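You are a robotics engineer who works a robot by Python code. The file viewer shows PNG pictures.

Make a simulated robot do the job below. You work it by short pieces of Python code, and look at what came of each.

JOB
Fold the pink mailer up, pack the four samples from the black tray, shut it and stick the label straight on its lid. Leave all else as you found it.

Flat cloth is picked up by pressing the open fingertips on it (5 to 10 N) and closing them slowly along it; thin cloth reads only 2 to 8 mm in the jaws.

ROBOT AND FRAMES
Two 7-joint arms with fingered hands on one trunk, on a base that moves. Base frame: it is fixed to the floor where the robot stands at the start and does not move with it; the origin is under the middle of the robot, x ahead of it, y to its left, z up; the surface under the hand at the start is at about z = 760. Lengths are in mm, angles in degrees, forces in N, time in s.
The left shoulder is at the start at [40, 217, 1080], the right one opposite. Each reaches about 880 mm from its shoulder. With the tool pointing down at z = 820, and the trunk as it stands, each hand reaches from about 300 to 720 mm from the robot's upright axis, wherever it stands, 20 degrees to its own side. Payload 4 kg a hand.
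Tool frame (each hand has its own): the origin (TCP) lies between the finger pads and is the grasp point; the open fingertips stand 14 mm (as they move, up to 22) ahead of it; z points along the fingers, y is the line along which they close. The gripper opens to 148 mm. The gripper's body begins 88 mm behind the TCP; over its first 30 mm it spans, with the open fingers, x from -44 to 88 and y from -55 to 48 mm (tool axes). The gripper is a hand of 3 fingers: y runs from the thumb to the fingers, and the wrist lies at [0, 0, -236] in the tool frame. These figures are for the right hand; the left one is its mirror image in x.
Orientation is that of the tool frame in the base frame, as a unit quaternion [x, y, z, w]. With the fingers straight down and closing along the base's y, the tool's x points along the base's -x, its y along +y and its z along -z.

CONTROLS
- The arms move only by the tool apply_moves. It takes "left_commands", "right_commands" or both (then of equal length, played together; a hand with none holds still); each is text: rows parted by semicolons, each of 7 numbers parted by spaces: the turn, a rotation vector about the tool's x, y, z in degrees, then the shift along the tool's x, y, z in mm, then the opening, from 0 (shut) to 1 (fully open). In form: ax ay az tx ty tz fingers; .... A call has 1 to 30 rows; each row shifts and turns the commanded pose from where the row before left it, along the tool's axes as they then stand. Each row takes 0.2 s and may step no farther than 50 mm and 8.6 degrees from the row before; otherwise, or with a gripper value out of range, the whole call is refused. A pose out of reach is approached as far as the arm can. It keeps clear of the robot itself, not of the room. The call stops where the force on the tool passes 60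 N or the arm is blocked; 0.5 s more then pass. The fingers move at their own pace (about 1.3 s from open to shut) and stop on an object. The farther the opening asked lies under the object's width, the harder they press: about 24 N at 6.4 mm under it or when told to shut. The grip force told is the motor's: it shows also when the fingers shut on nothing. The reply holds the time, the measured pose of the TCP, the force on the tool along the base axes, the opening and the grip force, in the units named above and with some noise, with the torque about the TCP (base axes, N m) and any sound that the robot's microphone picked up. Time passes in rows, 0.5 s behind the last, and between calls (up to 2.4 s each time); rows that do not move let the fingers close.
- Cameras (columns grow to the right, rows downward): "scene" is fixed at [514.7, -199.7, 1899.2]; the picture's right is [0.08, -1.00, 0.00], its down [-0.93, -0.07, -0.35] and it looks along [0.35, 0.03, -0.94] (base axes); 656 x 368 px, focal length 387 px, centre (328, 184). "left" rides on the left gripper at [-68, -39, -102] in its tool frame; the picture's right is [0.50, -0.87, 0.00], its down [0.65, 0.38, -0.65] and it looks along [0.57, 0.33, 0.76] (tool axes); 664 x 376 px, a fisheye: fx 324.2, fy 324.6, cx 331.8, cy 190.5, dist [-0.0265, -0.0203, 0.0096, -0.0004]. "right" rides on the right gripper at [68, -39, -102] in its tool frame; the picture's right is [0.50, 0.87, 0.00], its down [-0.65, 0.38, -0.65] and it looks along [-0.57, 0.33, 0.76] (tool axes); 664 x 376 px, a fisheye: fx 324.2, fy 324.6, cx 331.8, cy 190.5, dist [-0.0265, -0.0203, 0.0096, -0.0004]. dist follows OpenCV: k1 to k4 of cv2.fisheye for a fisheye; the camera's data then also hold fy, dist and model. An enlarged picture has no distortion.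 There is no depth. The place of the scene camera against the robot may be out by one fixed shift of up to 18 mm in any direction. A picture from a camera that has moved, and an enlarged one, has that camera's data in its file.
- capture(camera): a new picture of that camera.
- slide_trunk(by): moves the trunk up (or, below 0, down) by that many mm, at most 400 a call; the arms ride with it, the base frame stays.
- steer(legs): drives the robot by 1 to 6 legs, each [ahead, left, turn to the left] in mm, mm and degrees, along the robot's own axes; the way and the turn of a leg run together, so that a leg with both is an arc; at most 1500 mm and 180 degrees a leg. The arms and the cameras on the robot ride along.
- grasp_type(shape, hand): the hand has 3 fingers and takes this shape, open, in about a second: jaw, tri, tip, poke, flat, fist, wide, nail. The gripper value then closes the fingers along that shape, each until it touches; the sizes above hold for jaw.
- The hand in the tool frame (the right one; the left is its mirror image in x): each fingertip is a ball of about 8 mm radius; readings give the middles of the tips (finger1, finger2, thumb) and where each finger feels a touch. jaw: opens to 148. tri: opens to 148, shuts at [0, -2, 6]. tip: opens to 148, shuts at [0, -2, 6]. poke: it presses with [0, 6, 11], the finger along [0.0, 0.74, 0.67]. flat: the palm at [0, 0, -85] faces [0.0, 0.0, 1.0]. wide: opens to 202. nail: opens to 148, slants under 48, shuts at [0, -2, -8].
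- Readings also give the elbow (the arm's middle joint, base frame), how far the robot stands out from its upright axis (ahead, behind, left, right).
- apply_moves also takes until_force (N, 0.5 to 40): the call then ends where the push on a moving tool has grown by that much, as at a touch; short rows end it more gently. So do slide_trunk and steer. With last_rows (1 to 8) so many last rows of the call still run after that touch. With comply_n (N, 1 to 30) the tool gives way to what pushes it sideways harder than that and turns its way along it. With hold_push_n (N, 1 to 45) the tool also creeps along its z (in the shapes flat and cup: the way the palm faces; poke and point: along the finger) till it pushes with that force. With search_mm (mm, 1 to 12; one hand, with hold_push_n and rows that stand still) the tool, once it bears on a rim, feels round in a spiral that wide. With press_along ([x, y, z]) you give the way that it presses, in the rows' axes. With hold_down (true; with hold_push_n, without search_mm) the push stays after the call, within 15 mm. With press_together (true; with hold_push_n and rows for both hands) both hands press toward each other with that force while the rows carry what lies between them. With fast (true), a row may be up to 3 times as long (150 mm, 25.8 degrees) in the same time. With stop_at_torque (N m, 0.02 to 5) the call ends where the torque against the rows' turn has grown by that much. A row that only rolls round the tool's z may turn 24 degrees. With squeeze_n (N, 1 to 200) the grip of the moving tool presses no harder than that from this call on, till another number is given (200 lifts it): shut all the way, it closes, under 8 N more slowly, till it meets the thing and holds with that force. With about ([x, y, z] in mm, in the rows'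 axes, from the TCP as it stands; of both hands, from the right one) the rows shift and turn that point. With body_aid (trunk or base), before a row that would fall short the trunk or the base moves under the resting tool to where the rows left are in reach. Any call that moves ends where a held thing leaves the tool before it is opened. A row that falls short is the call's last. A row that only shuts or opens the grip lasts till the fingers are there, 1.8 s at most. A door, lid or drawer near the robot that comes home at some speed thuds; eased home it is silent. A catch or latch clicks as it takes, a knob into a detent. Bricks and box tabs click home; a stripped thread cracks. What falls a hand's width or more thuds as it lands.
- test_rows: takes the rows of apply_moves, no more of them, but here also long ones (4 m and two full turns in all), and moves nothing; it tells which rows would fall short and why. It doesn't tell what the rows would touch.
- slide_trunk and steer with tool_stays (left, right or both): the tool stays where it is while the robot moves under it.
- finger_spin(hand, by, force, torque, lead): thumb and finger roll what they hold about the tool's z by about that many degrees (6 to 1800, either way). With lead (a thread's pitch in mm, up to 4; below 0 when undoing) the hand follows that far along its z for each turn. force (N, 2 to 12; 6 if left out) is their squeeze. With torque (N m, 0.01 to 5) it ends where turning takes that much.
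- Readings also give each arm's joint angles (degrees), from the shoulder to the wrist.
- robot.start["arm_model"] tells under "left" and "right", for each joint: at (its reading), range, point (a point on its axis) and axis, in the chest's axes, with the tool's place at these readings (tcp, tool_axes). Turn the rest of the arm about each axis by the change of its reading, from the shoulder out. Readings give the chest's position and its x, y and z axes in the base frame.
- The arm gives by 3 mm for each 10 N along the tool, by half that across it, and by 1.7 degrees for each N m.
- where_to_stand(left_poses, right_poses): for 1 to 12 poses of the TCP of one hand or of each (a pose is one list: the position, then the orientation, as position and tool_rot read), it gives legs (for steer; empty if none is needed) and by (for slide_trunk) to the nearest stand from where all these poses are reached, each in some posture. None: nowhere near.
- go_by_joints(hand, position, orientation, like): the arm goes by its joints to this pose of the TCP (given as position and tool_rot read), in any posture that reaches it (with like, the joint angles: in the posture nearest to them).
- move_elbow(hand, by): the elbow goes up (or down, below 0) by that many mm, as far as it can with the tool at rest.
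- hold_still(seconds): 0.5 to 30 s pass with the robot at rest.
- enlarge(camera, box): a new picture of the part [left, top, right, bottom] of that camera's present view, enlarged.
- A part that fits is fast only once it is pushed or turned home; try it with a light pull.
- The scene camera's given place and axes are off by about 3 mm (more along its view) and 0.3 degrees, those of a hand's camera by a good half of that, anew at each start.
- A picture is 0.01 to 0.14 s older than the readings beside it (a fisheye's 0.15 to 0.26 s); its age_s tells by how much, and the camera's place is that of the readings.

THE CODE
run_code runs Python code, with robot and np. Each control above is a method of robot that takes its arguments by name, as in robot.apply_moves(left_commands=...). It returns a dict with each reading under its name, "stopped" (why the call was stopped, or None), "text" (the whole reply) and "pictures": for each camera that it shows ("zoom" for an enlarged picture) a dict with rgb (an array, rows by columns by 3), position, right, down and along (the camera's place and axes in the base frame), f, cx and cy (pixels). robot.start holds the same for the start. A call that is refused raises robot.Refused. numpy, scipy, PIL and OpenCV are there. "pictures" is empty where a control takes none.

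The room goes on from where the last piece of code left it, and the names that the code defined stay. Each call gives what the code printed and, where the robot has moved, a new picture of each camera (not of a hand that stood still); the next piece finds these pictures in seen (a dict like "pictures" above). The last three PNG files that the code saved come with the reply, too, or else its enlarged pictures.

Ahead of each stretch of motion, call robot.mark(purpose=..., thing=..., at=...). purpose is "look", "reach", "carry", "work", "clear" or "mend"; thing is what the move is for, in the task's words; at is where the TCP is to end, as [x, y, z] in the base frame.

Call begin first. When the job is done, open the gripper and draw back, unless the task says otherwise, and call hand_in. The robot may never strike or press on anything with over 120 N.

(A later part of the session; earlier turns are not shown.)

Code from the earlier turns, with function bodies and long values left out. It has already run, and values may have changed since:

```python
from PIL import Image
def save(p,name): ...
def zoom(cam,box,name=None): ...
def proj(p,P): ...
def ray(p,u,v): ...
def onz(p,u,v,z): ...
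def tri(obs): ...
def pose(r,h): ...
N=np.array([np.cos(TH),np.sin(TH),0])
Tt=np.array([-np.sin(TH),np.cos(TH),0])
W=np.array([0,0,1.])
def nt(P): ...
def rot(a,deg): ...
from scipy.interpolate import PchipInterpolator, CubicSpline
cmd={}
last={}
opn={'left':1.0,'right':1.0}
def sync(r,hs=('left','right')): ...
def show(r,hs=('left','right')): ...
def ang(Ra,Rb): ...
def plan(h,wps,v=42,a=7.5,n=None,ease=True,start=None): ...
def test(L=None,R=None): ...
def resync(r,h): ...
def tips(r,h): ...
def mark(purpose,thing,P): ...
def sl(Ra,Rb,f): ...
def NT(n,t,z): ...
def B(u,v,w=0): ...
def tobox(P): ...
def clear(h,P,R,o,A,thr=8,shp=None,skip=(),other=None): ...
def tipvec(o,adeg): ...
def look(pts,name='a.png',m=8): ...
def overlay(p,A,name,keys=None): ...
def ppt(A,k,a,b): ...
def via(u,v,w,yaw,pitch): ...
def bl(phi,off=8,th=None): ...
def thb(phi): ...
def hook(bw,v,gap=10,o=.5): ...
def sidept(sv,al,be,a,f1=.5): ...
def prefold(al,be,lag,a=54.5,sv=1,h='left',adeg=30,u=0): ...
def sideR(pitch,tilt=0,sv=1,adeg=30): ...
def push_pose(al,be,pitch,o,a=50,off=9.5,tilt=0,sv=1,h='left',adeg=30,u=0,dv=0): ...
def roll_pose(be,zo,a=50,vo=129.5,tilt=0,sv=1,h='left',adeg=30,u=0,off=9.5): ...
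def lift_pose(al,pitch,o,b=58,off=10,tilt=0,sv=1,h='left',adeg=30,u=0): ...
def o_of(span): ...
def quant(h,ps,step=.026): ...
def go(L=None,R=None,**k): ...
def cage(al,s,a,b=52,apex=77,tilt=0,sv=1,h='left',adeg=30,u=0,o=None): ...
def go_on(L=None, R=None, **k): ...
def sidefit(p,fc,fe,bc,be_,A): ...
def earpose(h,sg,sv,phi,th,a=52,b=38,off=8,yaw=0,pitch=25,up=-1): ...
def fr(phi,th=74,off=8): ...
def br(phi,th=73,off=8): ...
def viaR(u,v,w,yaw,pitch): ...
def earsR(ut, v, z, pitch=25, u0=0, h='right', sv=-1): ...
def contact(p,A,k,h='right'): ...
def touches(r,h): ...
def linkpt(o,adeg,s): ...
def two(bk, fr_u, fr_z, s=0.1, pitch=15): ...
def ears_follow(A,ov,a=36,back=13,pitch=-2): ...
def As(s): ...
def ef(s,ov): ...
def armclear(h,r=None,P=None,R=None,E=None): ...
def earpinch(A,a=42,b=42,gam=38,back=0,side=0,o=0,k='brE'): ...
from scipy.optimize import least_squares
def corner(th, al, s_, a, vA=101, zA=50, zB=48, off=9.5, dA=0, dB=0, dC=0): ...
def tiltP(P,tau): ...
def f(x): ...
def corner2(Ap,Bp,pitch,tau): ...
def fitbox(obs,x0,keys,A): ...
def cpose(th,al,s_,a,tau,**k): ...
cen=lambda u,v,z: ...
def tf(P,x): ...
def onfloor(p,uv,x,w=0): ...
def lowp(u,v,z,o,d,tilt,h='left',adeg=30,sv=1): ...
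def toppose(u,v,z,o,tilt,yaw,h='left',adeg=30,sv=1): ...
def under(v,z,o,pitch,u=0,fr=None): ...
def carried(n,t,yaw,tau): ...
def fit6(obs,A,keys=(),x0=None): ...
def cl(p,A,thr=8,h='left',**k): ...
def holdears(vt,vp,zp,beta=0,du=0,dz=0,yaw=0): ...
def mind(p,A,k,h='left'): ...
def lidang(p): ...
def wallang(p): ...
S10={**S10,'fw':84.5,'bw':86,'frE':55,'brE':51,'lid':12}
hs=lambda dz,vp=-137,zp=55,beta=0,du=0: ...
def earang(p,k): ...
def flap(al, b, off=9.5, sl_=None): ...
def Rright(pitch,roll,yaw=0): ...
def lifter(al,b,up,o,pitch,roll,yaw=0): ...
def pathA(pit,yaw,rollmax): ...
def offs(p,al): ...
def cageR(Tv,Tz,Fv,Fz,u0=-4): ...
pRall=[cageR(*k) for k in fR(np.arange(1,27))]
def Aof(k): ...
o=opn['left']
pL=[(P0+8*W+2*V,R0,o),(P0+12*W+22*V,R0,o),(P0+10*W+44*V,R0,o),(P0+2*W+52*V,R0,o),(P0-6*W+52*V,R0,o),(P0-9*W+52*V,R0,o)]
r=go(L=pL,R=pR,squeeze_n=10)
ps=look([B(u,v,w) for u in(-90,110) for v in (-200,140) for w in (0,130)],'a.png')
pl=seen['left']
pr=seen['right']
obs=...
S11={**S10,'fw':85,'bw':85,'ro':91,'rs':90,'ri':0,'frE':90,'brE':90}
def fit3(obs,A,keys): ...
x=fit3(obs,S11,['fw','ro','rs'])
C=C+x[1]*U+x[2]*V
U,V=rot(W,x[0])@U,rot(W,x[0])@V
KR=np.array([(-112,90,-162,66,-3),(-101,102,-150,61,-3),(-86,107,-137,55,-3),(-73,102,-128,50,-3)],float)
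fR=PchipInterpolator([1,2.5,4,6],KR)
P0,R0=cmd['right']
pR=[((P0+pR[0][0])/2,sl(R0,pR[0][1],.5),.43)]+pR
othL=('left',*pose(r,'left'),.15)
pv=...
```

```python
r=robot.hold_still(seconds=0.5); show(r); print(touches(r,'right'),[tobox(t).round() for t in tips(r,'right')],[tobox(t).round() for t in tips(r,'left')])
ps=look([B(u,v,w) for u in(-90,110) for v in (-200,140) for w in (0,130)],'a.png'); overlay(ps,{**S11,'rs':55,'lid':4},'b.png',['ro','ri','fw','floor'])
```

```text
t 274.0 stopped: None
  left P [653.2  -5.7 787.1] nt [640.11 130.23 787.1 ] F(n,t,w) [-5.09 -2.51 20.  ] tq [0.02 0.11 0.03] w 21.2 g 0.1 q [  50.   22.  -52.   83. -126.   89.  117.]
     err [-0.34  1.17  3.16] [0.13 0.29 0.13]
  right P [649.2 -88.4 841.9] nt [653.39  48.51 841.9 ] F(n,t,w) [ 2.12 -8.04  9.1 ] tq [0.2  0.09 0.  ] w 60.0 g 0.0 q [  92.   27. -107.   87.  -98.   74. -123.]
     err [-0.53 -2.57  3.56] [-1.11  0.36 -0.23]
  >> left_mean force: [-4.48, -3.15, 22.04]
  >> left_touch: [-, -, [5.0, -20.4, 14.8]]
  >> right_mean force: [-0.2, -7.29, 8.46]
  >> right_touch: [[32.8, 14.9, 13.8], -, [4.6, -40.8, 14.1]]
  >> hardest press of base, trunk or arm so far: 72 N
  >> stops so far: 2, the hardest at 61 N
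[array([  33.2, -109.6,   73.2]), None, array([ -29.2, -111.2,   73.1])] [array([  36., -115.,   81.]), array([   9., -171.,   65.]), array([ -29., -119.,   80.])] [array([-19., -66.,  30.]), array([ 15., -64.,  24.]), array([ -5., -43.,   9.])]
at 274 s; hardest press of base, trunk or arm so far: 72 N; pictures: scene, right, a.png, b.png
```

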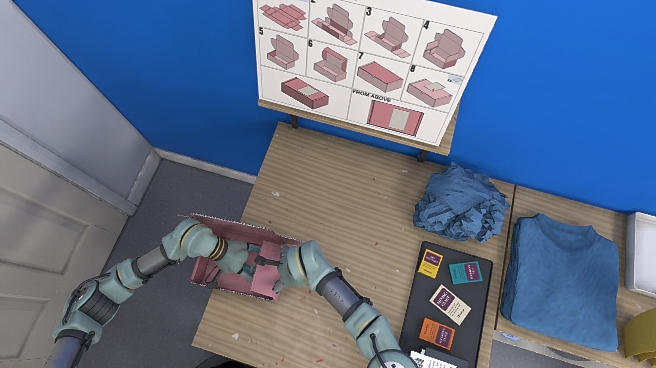

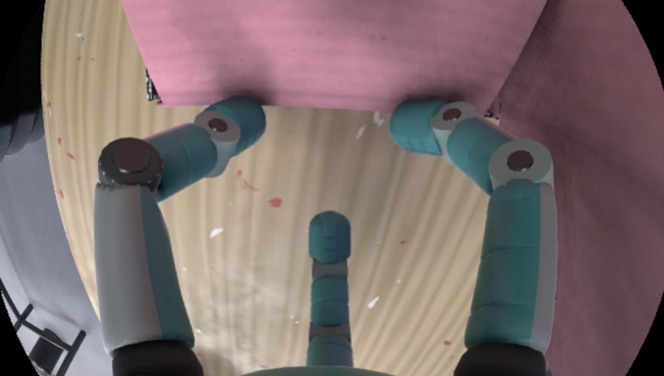

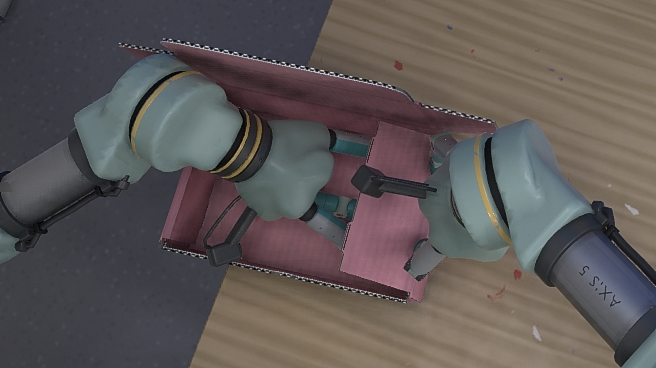

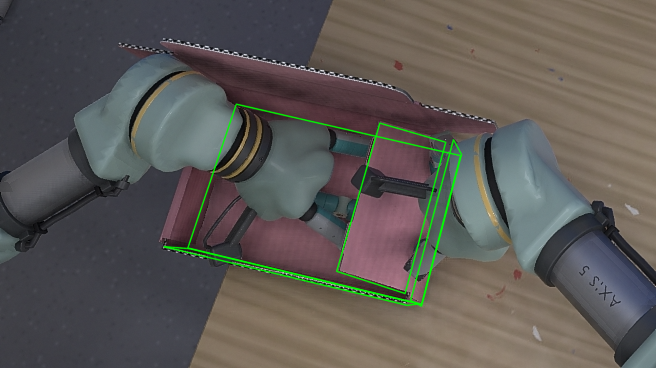

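```python
resync(r,'right'); opn['right']=.41
P0,R0=cmd['right']
wr=[cageR(-116,92,-166,66,0),cageR(-103,104,-152,62,-2),cageR(-87,108,-138,55,-3),cageR(-74,103,-129,50,-3)]
pR=plan('right',wr,v=11,a=6,ease=False)
for p in pR: print(round(p[2],2),[tobox(p[0]+p[1]@tipvec(p[2],a)).round().tolist() for a in (30,150)])
mark('mend','the right inner wall of the mailer',pR[-1][0])
r=go_on(R=pR,until_force=20); print(touches(r,'right'),[tobox(t).round() for t in tips(r,'right')])
ps=look([B(u,v,w) for u in(-90,110) for v in (-200,140) for w in (0,130)],'a.png')
```

```text
0.4 [[34.0, -114.0, 84.0], [4.0, -168.0, 65.0]]
0.4 [[32.0, -116.0, 91.0], [0.0, -167.0, 66.0]]
0.41 [[33.0, -114.0, 96.0], [-0.0, -163.0, 66.0]]
0.45 [[34.0, -107.0, 102.0], [-1.0, -156.0, 64.0]]
0.51 [[37.0, -97.0, 106.0], [-3.0, -147.0, 59.0]]
0.56 [[40.0, -85.0, 108.0], [-3.0, -137.0, 55.0]]
0.58 [[41.0, -74.0, 103.0], [-3.0, -129.0, 50.0]]
t 277.2 stopped: None
  right P [645.4 -48.2 849. ] nt [641.32  87.04 849.  ] F(n,t,w) [ 0.96 -0.2   2.  ] tq [-0.01 -0.    0.  ] w 83.4 g 0.1 q [  77.   36.  -90.   88.  -82.   60. -131.]
     err [-0.76  0.16 -1.65] [-0.1   0.19 -0.15]
  >> left_touch: [-, -, [5.0, -18.1, 12.9]]
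  >> right_touch: [[43.2, 30.4, 14.9], -, -]
  >> right joints allow a turn about the tool's z of: [350.0, -40.0]
  >> hardest press of base, trunk or arm so far: 72 N
  >> stops so far: 2, the hardest at 61 N
[array([ 44.2, -70.2,  92.5]), None, None] [array([ 40., -75., 101.]), array([  -4., -128.,   49.]), array([-46., -75., 101.])]
at 277 s; hardest press of base, trunk or arm so far: 72 N; pictures: scene, right, a.png
```

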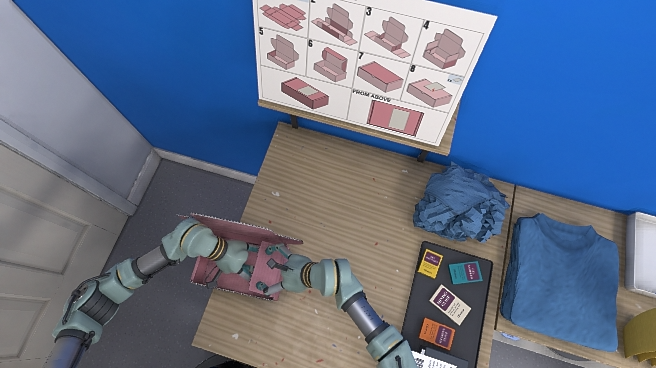

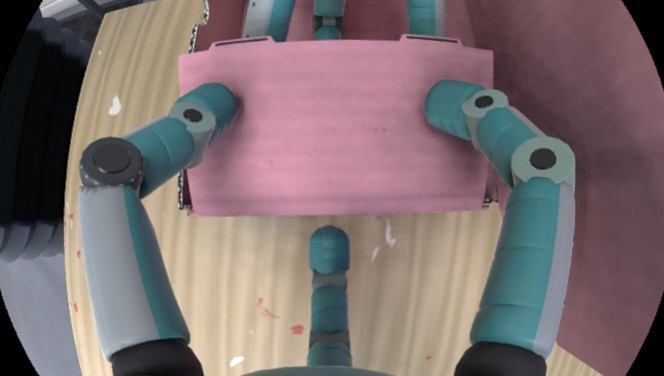

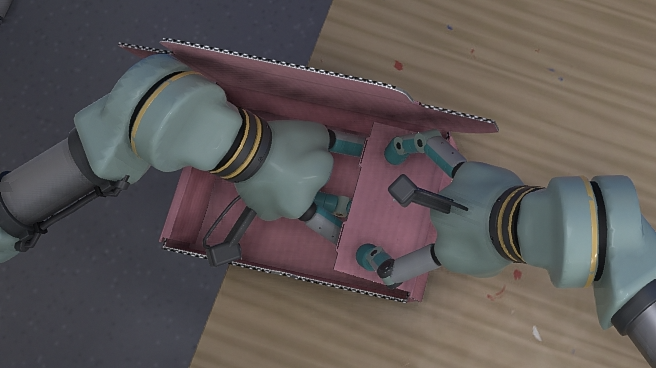

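```python
resync(r,'left'); P0,R0=cmd['left']; Pm,Rm=pose(r,'left'); o=opn['left']
wl=[(Pm+12*W,R0,o),(Pm+28*W+6*V-2*U,R0,o),(Pm+70*W+45*V-12*U,R0,o),(Pm+130*W+130*V-45*U,rot(V,-9)@R0,o)]
pL=[(P0+6*W,R0,o)]+plan('left',wl,v=36,start=(P0+6*W,R0,o),ease=True)
othR=('right',*pose(r,'right'),.57)
for p in pL: print(tobox(p[0]).round(),cl(p,{**S11,'rs':65,'lid':11},10,other=othR))
test(L=pL)
```

```text
[ -1. -53.  25.] ['floor:tip270 -0', 'fw:cam 10', 'lid:wrist -7', 'lF:wrist -5', 'tuck:wrist -7', 'ri:f150.1 2', 'table:tip270 2']
[ -2. -50.  43.] ['lid:wrist -5', 'lF:wrist -0', 'tuck:wrist -8', 'ri:f150.1 -9', 'hand:f150.1 9']
[ -7. -33.  70.] ['lid:wrist 3', 'lF:wrist 7', 'tuck:wrist -3', 'ri:f150.2 -4']
[-13.  -9.  92.] ['tuck:wrist 7']
[-21.  15. 112.] []
[-30.  40. 130.] []
[-41.  66. 147.] []
[-47.  78. 154.] []
test 8 every row is in reach
left fingertips at the last pose, as now bent (base frame): [[611.0, 122.0, 912.0], [644.0, 119.0, 912.0], [630.0, 142.0, 896.0]]
at 277 s; hardest press of base, trunk or arm so far: 72 N; pictures: scene
```

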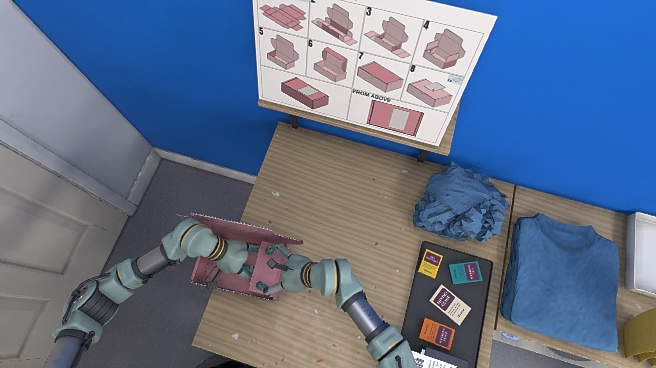

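```python
mark('clear','the floor of the mailer',wl[-1][0])
r=go(L=[(P0+6*W,R0,o),(P0+12*W,R0,o)],R=[cageR(-76,106,-129,51,-3),cageR(-78,109,-129.5,52,-3)]); print(touches(r,'left'),[tobox(t).round() for t in tips(r,'left')])
```

```text
t 279.0 stopped: None
  left P [656.5  -3.  790.8] nt [642.78 133.56 790.8 ] F(n,t,w) [-0.61  0.48  4.7 ] tq [0.04 0.04 0.01] w 23.7 g 0.0 q [  51.   22.  -53.   84. -126.   90.  118.]
     err [ 2.41  2.23 -1.52] [ 0.12 -0.18  0.17]
  right P [645.7 -52.7 853.3] nt [642.55  82.7  853.3 ] F(n,t,w) [ 0.52 -0.5   0.4 ] tq [ 0.02 -0.02 -0.03] w 82.4 g 0.0 q [  74.   38.  -88.   88.  -78.   59. -135.]
     err [-0.01 -1.25 -1.72] [-0.33  0.21 -0.12]
  >> left_touch: [-, -, [4.1, -23.8, 16.4]]
  >> right_touch: [[41.5, 28.8, 14.5], -, -]
  >> left joints allow a turn about the tool's z of: [290.0, -80.0]
  >> right joints allow a turn about the tool's z of: [350.0, -30.0]
  >> hardest press of base, trunk or arm so far: 72 N
  >> stops so far: 2, the hardest at 61 N
[None, None, array([ -0.2, -41.9,   1.8])] [array([-16., -63.,  34.]), array([ 17., -60.,  28.]), array([ -3., -36.,  11.])]
at 279 s; hardest press of base, trunk or arm so far: 72 N; pictures: scene, right, left
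```

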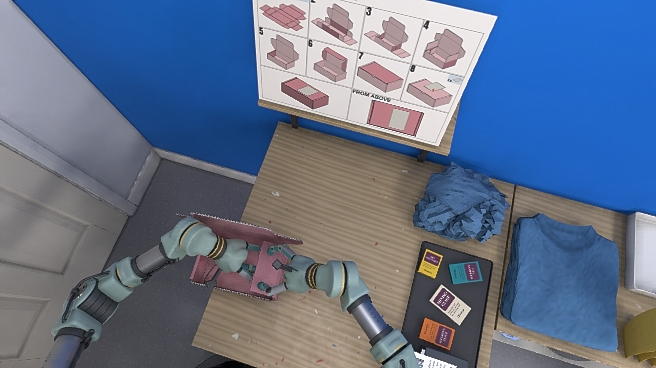

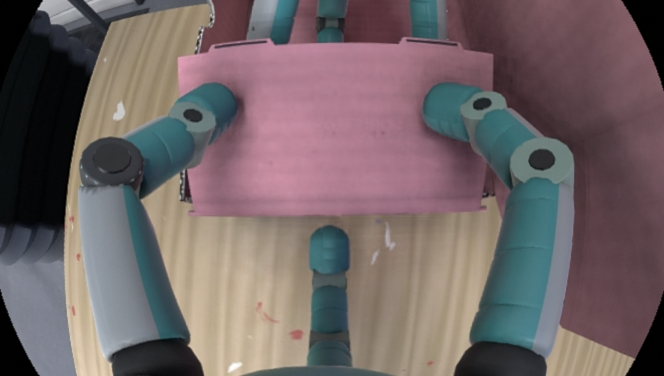

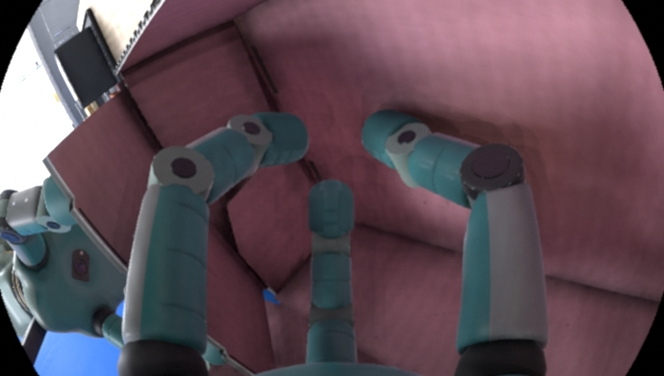

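```python
P0,R0=cmd['left']
st=(P0+12*W,R0,o)
wl=[(P0+20*W+8*V,R0,o),(P0+55*W+48*V-10*U,R0,o),(P0+125*W+130*V-45*U,rot(V,-9)@R0,o)]
pL=[(P0+6*W,R0,o),st,(P0+15*W+2*V,R0,o)]+plan('left',wl,v=34,start=(P0+15*W+2*V,R0,o))
for p in pL[:6]: print(tobox(p[0]).round(),cl(p,{**S11,'rs':57,'lid':11},10))
r=go_on(L=pL); print(touches(r,'right'),r['right_ft_force'])
ps=look([B(u,v,w) for u in(-90,110) for v in (-200,140) for w in (0,130)],'a.png'); overlay(ps,{**S11,'rs':57,'lid':11},'b.png',['ro','ri','fw','floor','lid','rF'])
```

```text
[ -1. -53.  37.] ['lid:wrist -6', 'lF:wrist -2', 'tuck:wrist -9', 'ri:f150.1 3']
[ -1. -53.  43.] ['lid:wrist -5', 'lF:wrist -0', 'tuck:wrist -9', 'ri:f150.1 -2']
[ -1. -51.  46.] ['lid:wrist -5', 'lF:wrist -0', 'tuck:wrist -9', 'ri:f150.1 -3']
[ -3. -38.  57.] ['lid:wrist -3', 'lF:wrist 2', 'tuck:wrist -7', 'ri:f150.2 2']
[ -8. -17.  76.] ['lid:wrist 6', 'lF:wrist 10', 'tuck:wrist 1']
[-14.   5.  94.] []
t 282.2 stopped: None
  left P [630.2 132.  912.6] nt [588.98 260.14 912.6 ] F(n,t,w) [ 0.59 -0.39  0.1 ] tq [0.03 0.02 0.01] w 22.6 g 0.0 q [  52.   45.  -43.  112. -119.   96.  122.]
     err [ 1.6   2.05 -4.72] [ 0.23 -0.16  0.13]
  >> right_touch: [[41.4, 29.4, 16.0], -, -]
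  >> left joints allow a turn about the tool's z of: [300.0, -80.0]
  >> hardest press of base, trunk or arm so far: 72 N
  >> stops so far: 2, the hardest at 61 N
[array([ 43.9, -73.8,  96.9]), None, None] [0.1, -0.6, 1.1]
at 282 s; hardest press of base, trunk or arm so far: 72 N; pictures: scene, left, a.png, b.png
```

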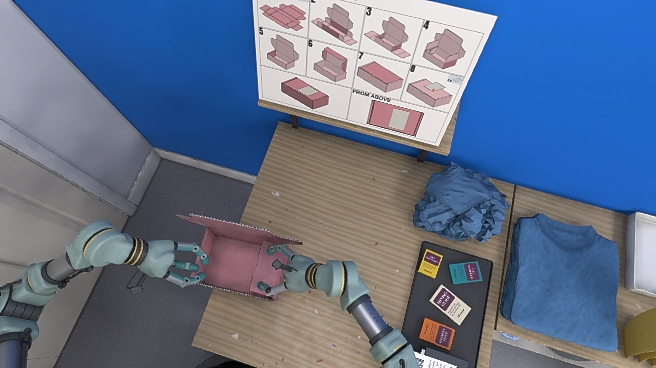

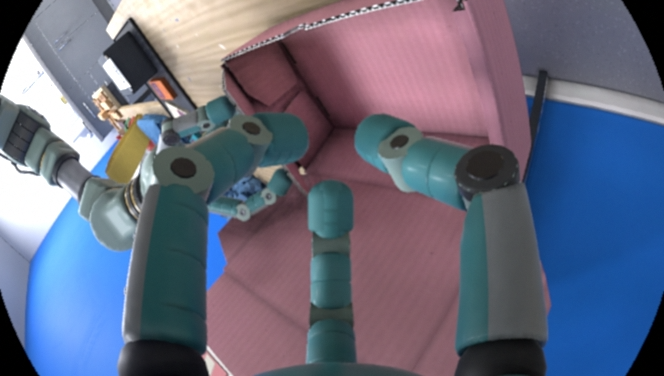

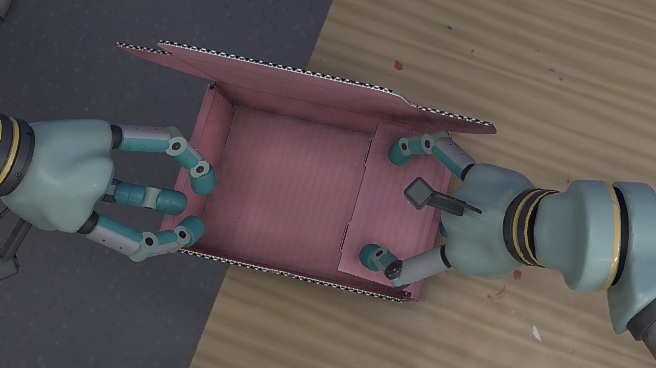

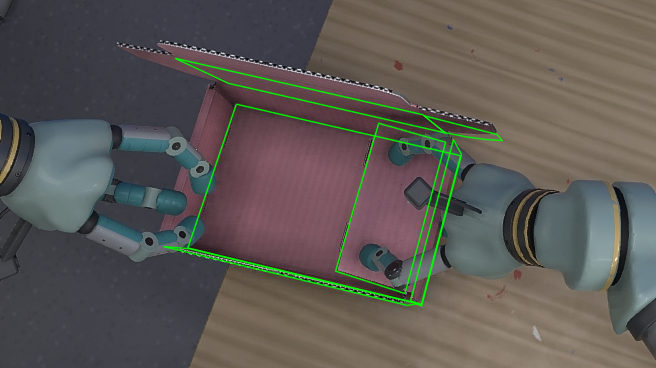

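```python
KR=np.array([(-78,109,-129.5,52,-3),(-70,99,-127.5,49,-3),(-63,80,-127,42,-3),(-64,57,-127,36,-3),(-71,41,-127,31,-3)],float)
fR=PchipInterpolator([0,1.5,4,7,9],KR); pR=[cageR(*k) for k in fR(np.arange(1,10))]
print([round(p[2],2) for p in pR]); test(R=pR)
mark('work','the right inner wall of the mailer',pR[-1][0])
r=go_on(R=pR,until_force=15,squeeze_n=10); print(touches(r,'right'),[tobox(t).round() for t in tips(r,'right')])
ps=look([B(u,v,w) for u in(-90,110) for v in (-200,140) for w in (0,130)],'a.png')
pl=robot.capture(camera='left')['pictures']['left']; pz=zoom('left',[200,20,400,200],'b.png')
```

```text
[np.float64(0.58), np.float64(0.58), np.float64(0.58), np.float64(0.56), np.float64(0.54), np.float64(0.51), np.float64(0.49), np.float64(0.45), np.float64(0.4)]
test 9 every row is in reach
right fingertips at the last pose, as now bent (base frame): [[692.0, -24.0, 800.0], [638.0, -90.0, 788.0], [607.0, -12.0, 800.0]]
t 285.0 stopped: None
  right P [646.6 -43.  804.5] nt [641.41  92.38 804.5 ] F(n,t,w) [-0.43 -0.4   2.8 ] tq [-0.01 -0.04  0.03] w 46.8 g 2.4 q [  91.   19. -110.   87. -104.   72. -108.]
     err [-0.41 -0.35 -0.07] [-0.39  0.27  0.07]
  >> right_touch: [[21.6, 15.5, 12.4], [-17.9, 9.8, 5.0], [-5.4, -26.2, 7.0]]
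  >> right joints allow a turn about the tool's z of: [310.0, -60.0]
  >> hardest press of base, trunk or arm so far: 72 N
  >> stops so far: 2, the hardest at 61 N
[array([ 20.8, -78.2,  33. ]), array([  -3.8, -110.4,   35.1]), array([-28.8, -81.7,  38.1])] [array([ 19., -76.,  42.]), array([  -4., -117.,   35.]), array([-28., -76.,  41.])]
at 285 s; hardest press of base, trunk or arm so far: 72 N; pictures: scene, right, a.png, b.png
```

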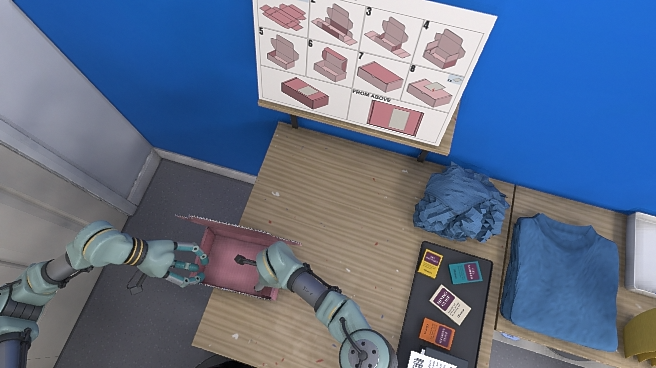

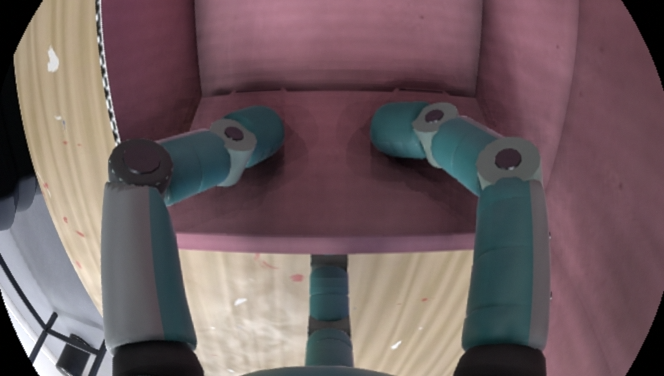

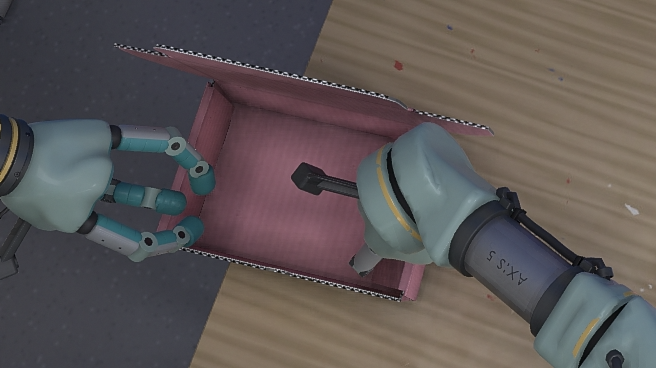

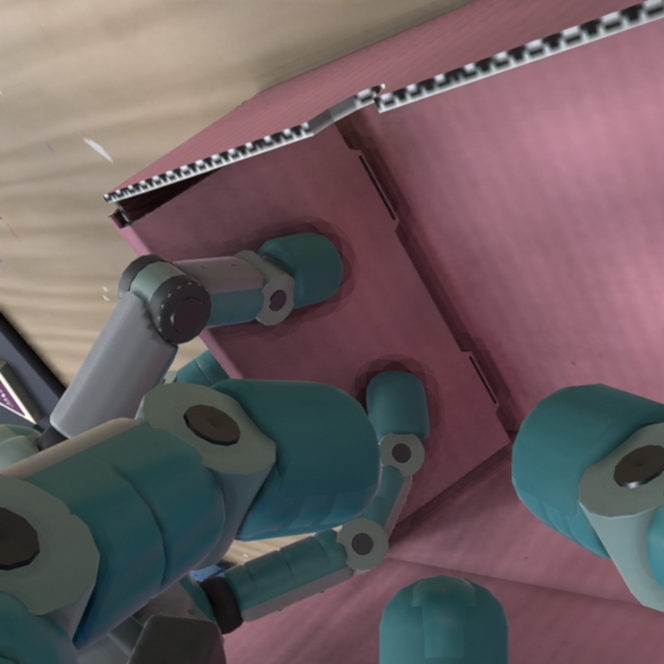

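```python
import inspect
r=last['r']; print(r['text'])
ps=robot.capture(camera='scene')['pictures']['scene']; save(ps,'s.png')
p=look([B(-90,-140,0),B(90,140,0),B(-90,140,80),B(90,-140,80),B(80,0,220)],'a.png')
pl=robot.capture(camera='left')['pictures']['left']; pr=robot.capture(camera='right')['pictures']['right']
im=np.vstack([np.asarray(pl['rgb']),np.asarray(pr['rgb'])]).astype('uint8'); Image.fromarray(im).resize((1328,1504)).save('b.png')
```

```text
clock: 285.0
left_position: [630.1, 132.5, 912.7]
left_tool_rot: [0.941, -0.038, -0.013, 0.337]
left_ft_force: [0.4, 0.1, -0.5]
left_torque: [-0.01, -0.03, 0.01]
left_width: 22.6
left_grip_force: 0.1
left_shape: jaw
left_fingertips: [[-17.5, 9.8, 6.2], [16.2, 9.2, 6.6], [-0.5, -19.6, 6.3]]
left_joint angles: [51.6, 45.0, -42.7, 112.0, -119.3, 96.2, 122.2]
left_elbow: [498.0, 499.2, 986.6]
right_position: [646.6, -43.0, 804.5]
right_tool_rot: [0.897, 0.434, 0.046, -0.071]
right_ft_force: [-0.5, -0.3, 2.8]
right_torque: [-0.02, -0.04, 0.03]
right_width: 46.8
right_grip_force: 2.4
right_shape: jaw
right_fingertips: [[24.4, 12.1, 4.1], [-24.0, 13.1, 3.8], [0.2, -28.9, 4.7]]
right_touch: [[21.6, 15.5, 12.4], [-17.9, 9.8, 5.0], [-5.4, -26.2, 7.0]]
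right_joint angles: [90.6, 19.0, -110.1, 86.9, -103.6, 72.3, -108.1]
right_elbow: [463.8, -279.5, 1134.1]
right joints allow a turn about the tool's z of: [310.0, -60.0]
trunk travel left (down, up): [-311.0, 195.0]
robot x, y, heading: [138.8, 100.1, -11.7]
stands out: [588.0, 276.0, 542.0, 383.0]
chest position: [145.9, 102.4, 1138.7]
chest axes: [[0.9786, -0.2059, -0.0043], [0.2059, 0.9786, -0.0008], [0.0044, -0.0001, 1.0]]
hardest press of base, trunk or arm so far: 72 N
stops so far: 2, the hardest at 61 N
at 285 s; hardest press of base, trunk or arm so far: 72 N; pictures: s.png, a.png, b.png
```

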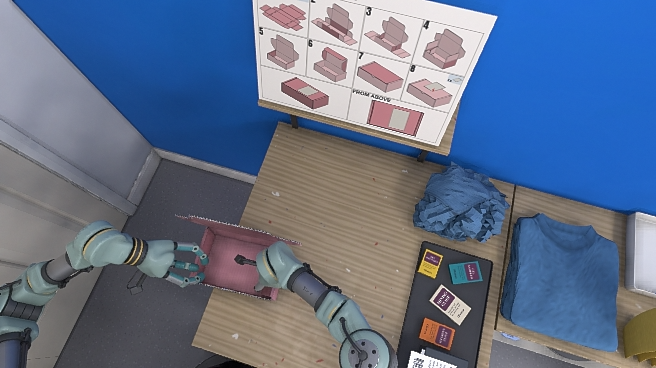

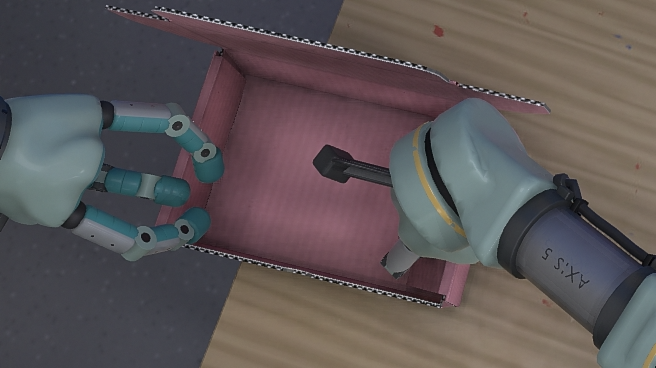

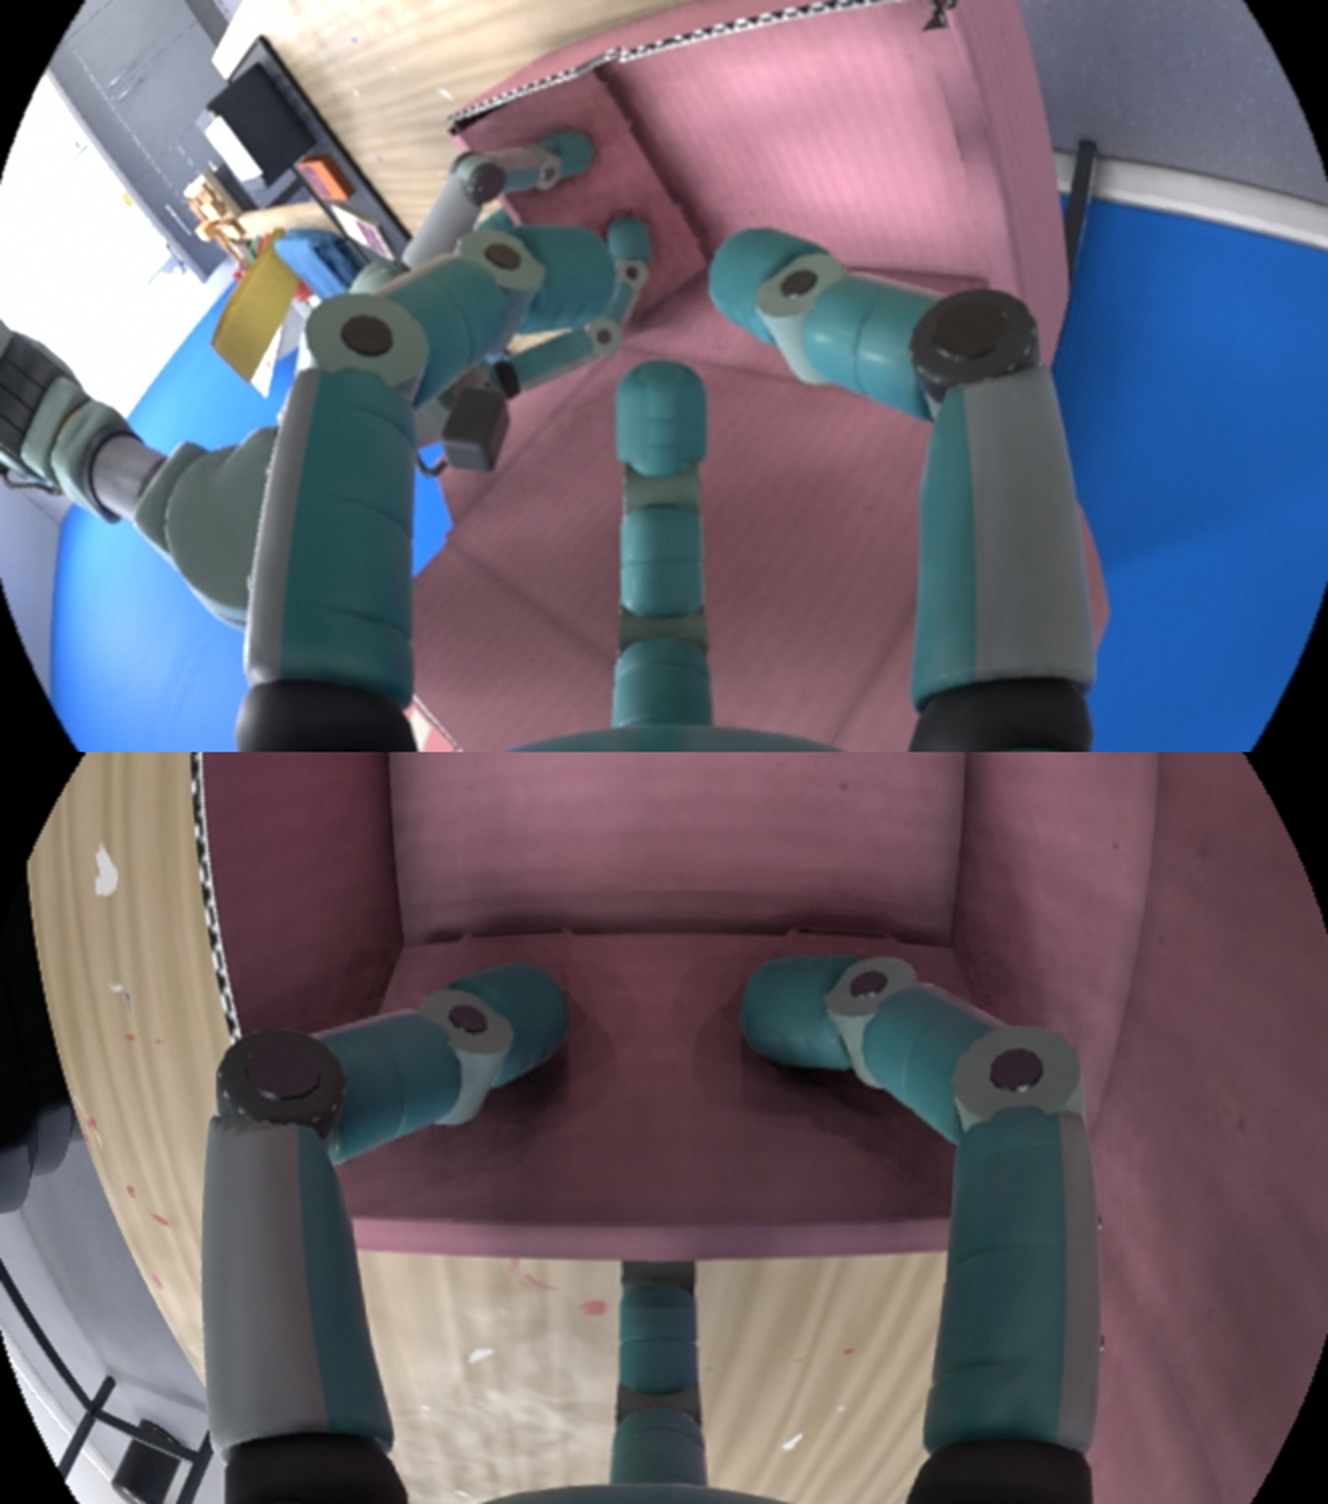

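```python
pz=zoom('right',[170,40,500,280],'a.png')
r=last['r']; print([tobox(t).round(1) for t in tips(r,'right')])
A=dict(S11); A.update(ri=62,ro=90,rs=90)
obs=[(pr,np.array(uv,float),k,ab) for uv,k,ab in [((202.5,96.5),'ri',(68,-66)),((475,96.5),'ri',(68,66)),((177.5,234),'ri',(0,-55)),]][:2]
for s_ in (0,1):
    pass
for uv in [(202.5,96.5),(475,96.5),(234,89),(283,89),(397,89),(442,89)]:
    print(uv,[tobox(onz(pr,np.array(uv,float),762+z)).round(1) for z in (3,8,13)])
for uv in [(180,234),(330,240),(470,234),(180,250),(330,256),(470,250)]:
    print(uv,tobox(onz(pr,np.array(uv,float),762+71)).round(1))
p1=cageR(-74,19,-118,26); print(cl(p1,A,thr=10,h='right',other=('left',)+pose(r,'left')+(0.15,)))
print(cmd['right'][0],pose(r,'right')[0],opn)
```

```text
[array([ 19.3, -75.5,  41.9]), array([  -4. , -117.4,   35.1]), array([-28.3, -76. ,  41.4])]
Traceback (most recent call last):
  File "code198", line 8, in <module>
    print(uv,[tobox(onz(pr,np.array(uv,float),762+z)).round(1) for z in (3,8,13)])
                    ~~~^^^^^^^^^^^^^^^^^^^^^^^^^^^^^
TypeError: onz() missing 1 required positional argument: 'z'
at 285 s; hardest press of base, trunk or arm so far: 72 N; pictures: a.png
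```

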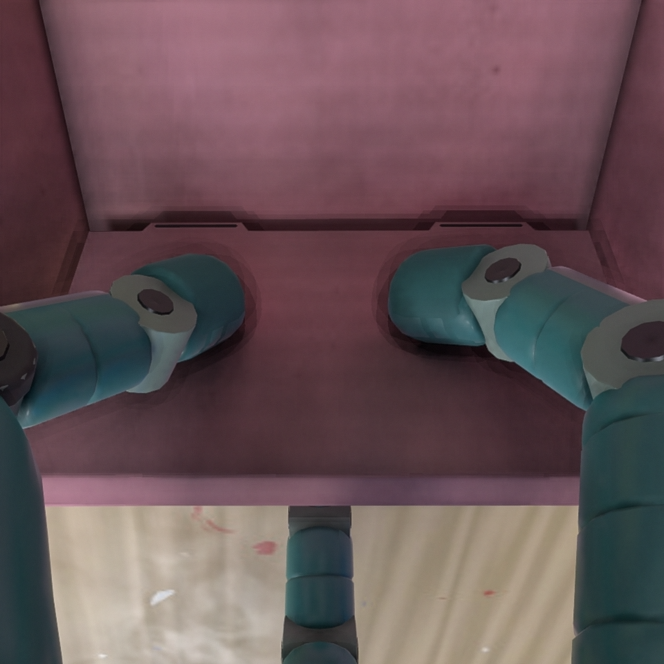

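```python
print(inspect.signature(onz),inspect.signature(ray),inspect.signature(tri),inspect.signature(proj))
for uv in [(88,232),(590,231),(150,223),(242,222),(433,222),(524,222)]:
    print(uv,[tobox(onz(pz,*uv,762+z)).round(1) for z in (3,8,13)])
for uv in [(100,475),(330,476),(560,476),(100,505),(330,505),(560,505)]:
    print(uv,tobox(onz(pz,*uv,762+71)).round(1))
p1=cageR(-74,19,-118,26); print(cl(p1,A,thr=10,h='right',other=('left',)+pose(r,'left')+(0.15,)))
print(cmd['right'][0],pose(r,'right')[0],opn)
```

```text
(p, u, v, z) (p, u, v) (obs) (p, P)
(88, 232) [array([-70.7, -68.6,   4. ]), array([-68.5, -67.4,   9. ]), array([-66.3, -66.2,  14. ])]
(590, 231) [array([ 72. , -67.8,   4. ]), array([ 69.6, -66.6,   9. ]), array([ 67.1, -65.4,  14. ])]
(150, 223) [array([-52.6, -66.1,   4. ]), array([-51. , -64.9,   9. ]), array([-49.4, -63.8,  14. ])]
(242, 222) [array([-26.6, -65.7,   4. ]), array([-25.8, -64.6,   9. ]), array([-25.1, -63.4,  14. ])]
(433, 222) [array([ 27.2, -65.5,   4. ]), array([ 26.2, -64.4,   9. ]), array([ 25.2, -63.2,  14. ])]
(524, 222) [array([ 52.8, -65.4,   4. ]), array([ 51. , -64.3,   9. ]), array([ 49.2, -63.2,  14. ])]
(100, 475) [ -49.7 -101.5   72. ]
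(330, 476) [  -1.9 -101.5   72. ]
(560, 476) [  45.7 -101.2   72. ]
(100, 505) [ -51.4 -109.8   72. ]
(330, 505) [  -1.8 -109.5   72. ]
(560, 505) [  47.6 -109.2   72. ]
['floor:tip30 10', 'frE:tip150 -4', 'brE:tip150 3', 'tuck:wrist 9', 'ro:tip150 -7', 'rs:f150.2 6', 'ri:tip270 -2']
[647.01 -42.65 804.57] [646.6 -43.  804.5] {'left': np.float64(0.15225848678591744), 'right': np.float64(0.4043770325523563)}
at 285 s; hardest press of base, trunk or arm so far: 72 N; pictures: none, as the robot has not moved
```

```python
C=C+8.3*V
print(nt(C))
A.update(ri=72)
p1=cageR(-84,19,-127,26); print(p1[2],cl(p1,A,thr=10,h='right',other=('left',)+pose(r,'left')+(0.15,)))
p0=cageR(-84,31,-126.5,30)
o=opn['right']
ps=plan('right',[(p0[0],p0[1],o),(p1[0],p1[1],o)],v=5,a=4)
test(R=ps)
mark('work','pink mailer, right inner wall',p1[0])
r=go(R=ps,until_force=15)
print([tobox(t).round(1) for t in tips(r,'right')],touches(r,'right'))
pz=zoom('right',[150,20,520,300],'a.png')
```

```text
[638.54 191.82 762.  ]
0.28437875514940475 ['floor:tip30 10', 'frE:tip150 5', 'brE:tip150 8', 'tuck:wrist 9', 'ro:tip150 2', 'ri:tip30 -1']
test 6 every row is in reach
right fingertips at the last pose, as now bent (base frame): [[669.0, -30.0, 779.0], [640.0, -69.0, 786.0], [622.0, -24.0, 778.0]]
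t 286.6 stopped: None
  right P [645.1 -40.9 786.1] nt [639.51  94.12 786.1 ] F(n,t,w) [0.13 0.34 1.2 ] tq [-0.01 -0.02  0.02] w 46.0 g 0.4 q [  94.    5. -120.   79. -108.   83. -105.]
     err [-1.16 -0.03 -2.16] [-0.01  0.22  0.14]
  >> right_touch: [[26.0, 18.9, 14.6], [-18.6, 10.7, 4.1], [-5.5, -27.9, 10.0]]
  >> right joints allow a turn about the tool's z of: [300.0, -60.0]
  >> hardest press of base, trunk or arm so far: 72 N
  >> stops so far: 2, the hardest at 61 N
[array([ 23.6, -81.8,  15.9]), array([  -4.6, -127.6,   23.8]), array([-32.3, -83.4,  16.8])] [array([ 24.1, -87. ,   8.5]), array([  -5.1, -119.4,   24.5]), array([-32.1, -90.2,  13.8])]
at 287 s; hardest press of base, trunk or arm so far: 72 N; pictures: scene, right, a.png
```

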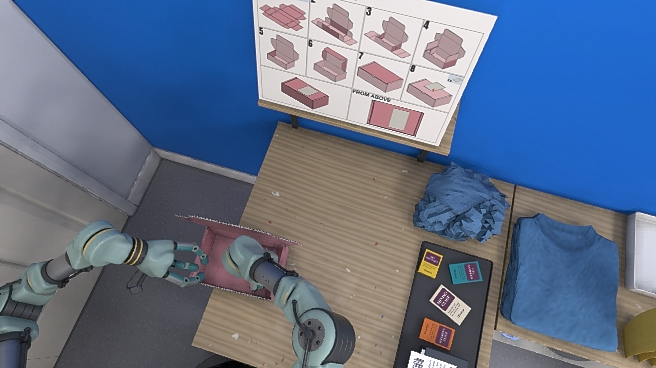

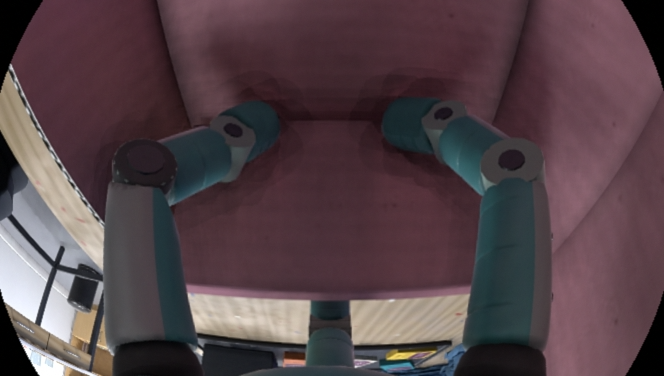

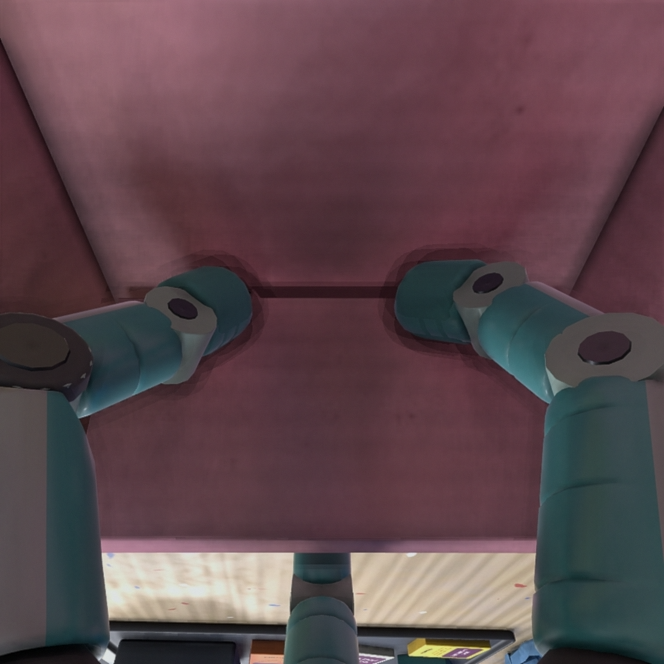

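```python
P0,R0=cmd['right']
Pe=P0-V*12+W*3
ps=[(P0+(Pe-P0)*f,R0,o_) for f,o_ in ((.25,.24),(.5,.18),(.75,.12),(1,.05),(1,0),(1,0),(1,0))]
mark('work','pink mailer, right inner wall',Pe)
r=go(R=ps,squeeze_n=200)
print([tobox(t).round(1) for t in tips(r,'right')],touches(r,'right'))
pz=zoom('right',[150,20,520,300],'a.png')
```

```text
t 289.4 stopped: None
  right P [642.  -53.1 789. ] nt [639.01  81.54 789.  ] F(n,t,w) [ 0.57  0.22 -0.4 ] tq [ 0.02  0.   -0.03] w 16.0 g 17.0 q [  94.    7. -120.   81. -108.   83. -106.]
     err [-2.5  -0.36 -2.26] [0.13 0.16 0.04]
  >> left_mean force: [-0.01, 0.3, 0.02]
  >> right_mean force: [0.0, -0.03, 0.0]
  >> right_touch: [-, [-6.7, 5.0, 4.4], [-1.0, -7.3, 3.1]]
  >> right joints allow a turn about the tool's z of: [300.0, -60.0]
  >> hardest press of base, trunk or arm so far: 72 N
  >> stops so far: 2, the hardest at 61 N
[array([  -4.9, -102.9,   27.2]), array([  -5. , -123.4,   25.7]), array([ -15.8, -105.2,   23.3])] [None, array([  -5.4, -119. ,   25. ]), array([ -13.3, -107.8,   24.5])]
at 289 s; hardest press of base, trunk or arm so far: 72 N; pictures: scene, right, a.png
```

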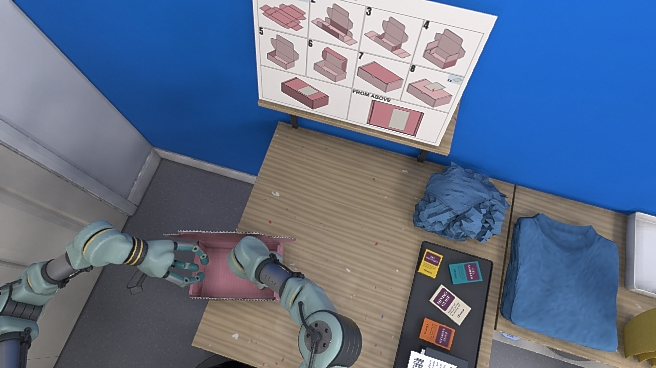

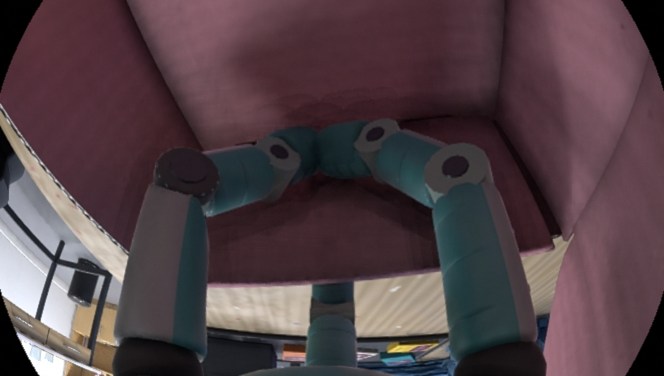

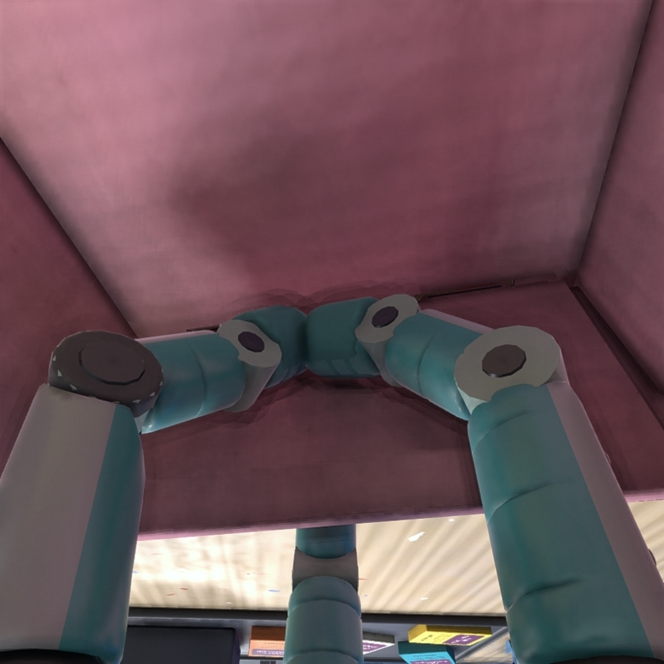

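```python
r=last['r']; P,R=pose(r,'right')
mark('carry','pink mailer',P-Tt*215)
r=robot.steer(legs=[[0,-215,0]])
show(r); print(r['robot x, y, heading'] if 'robot x, y, heading' in r else [k for k in r])
print([l for l in r['text'].split('\n') if l.startswith(('robot x','stands','chest'))])
sync(r)
p=look([NT(520,-200,760),NT(760,150,760),NT(520,150,840),NT(760,-200,980)],'a.png')
```

```text
t 291.9 stopped: None
  left P [586.5 -80.  910.9] nt [590.32  43.69 910.9 ] F(n,t,w) [ 1.01 -0.4  -0.3 ] tq [-0.01  0.05  0.03] w 22.6 g 0.0 q [  52.   45.  -43.  112. -119.   96.  122.]
     err [ -42.1  -209.95   -6.42] [ 0.08 -0.2  -0.35]
  right P [ 599.1 -263.6  789.9] nt [ 640.81 -133.28  789.9 ] F(n,t,w) [ 0.7  -0.87  0.3 ] tq [ 0.03 -0.01  0.  ] w 15.7 g 16.8 q [  94.    7. -120.   81. -108.   83. -106.]
     err [ -45.4  -210.86   -1.36] [-0.12  0.14 -0.21]
  >> right_touch: [-, [-6.4, 3.8, 4.1], [-1.0, -6.6, 3.4]]
  >> hardest press of base, trunk or arm so far: 72 N
  >> stops so far: 2, the hardest at 61 N
[97.5, -105.0, -12.2]
['robot x, y, heading: [97.5, -105.0, -12.2]', 'stands out: [583.0, 276.0, 542.0, 307.0]', 'chest position: [102.6, -105.6, 1139.0]', 'chest axes: [[0.9771, -0.2128, -0.0048], [0.2128, 0.9771, -0.0017], [0.005, 0.0006, 1.0]]']
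at 292 s; hardest press of base, trunk or arm so far: 72 N; pictures: scene, right, left, a.png
```

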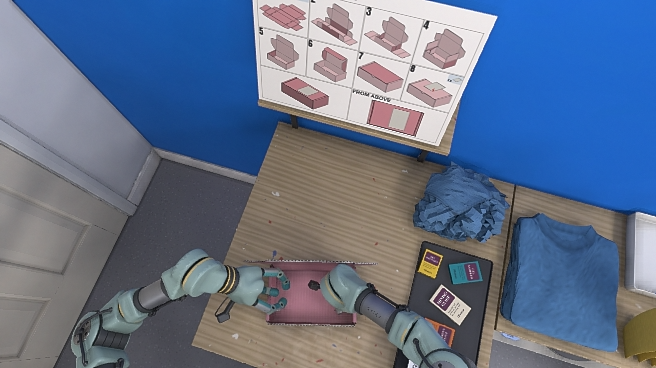

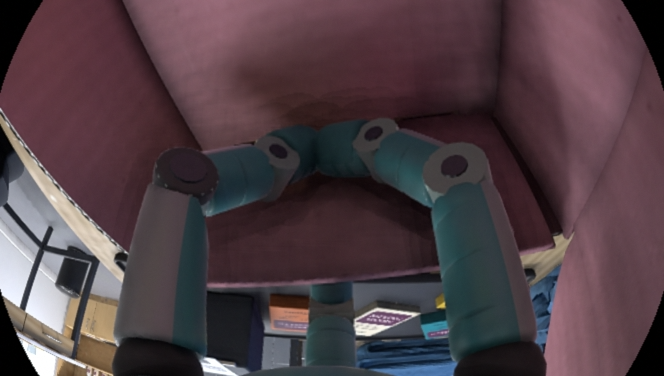

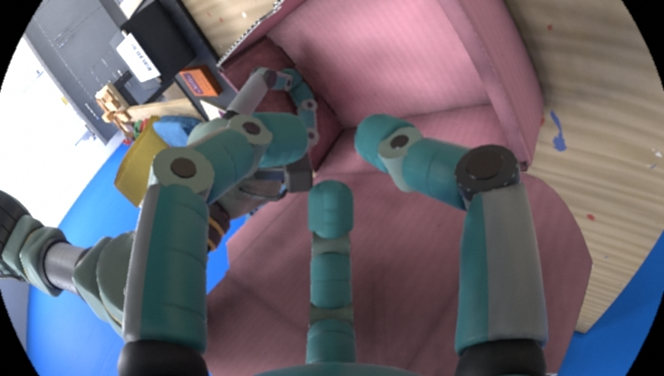

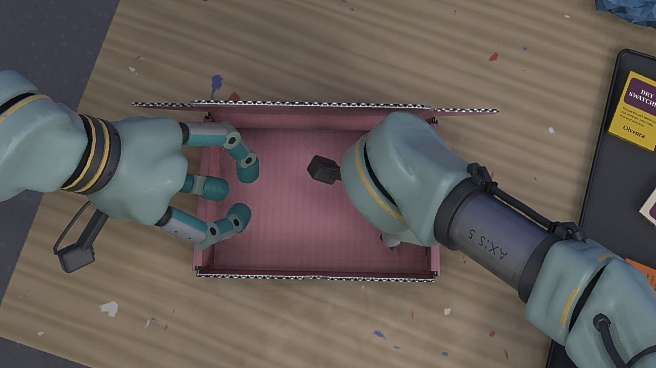

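```python
a=onz(p,196,274,832); b=onz(p,437,279,832); d=a-b
print(nt(a),nt(b),np.linalg.norm(d),np.degrees(np.arctan2(-d@N,d@Tt)))
print([nt(t).round(1) for t in tips(r,'right')])
z1=zoom('right',[370,80,520,170],'a.png')
z2=zoom('left',[220,20,400,200],'b.png')
z3=zoom('left',[400,0,560,190],'c.png')
```

```text
[513.22  61.8  832.  ] [ 573.85 -159.23  832.  ] 229.1895465308129 15.339141946131761
[array([ 641.2, -125.7,  788.9]), array([ 643.5, -146.1,  786.7]), array([ 631.2, -128.9,  785.2])]
at 292 s; hardest press of base, trunk or arm so far: 72 N; pictures: a.png, b.png, c.png
```

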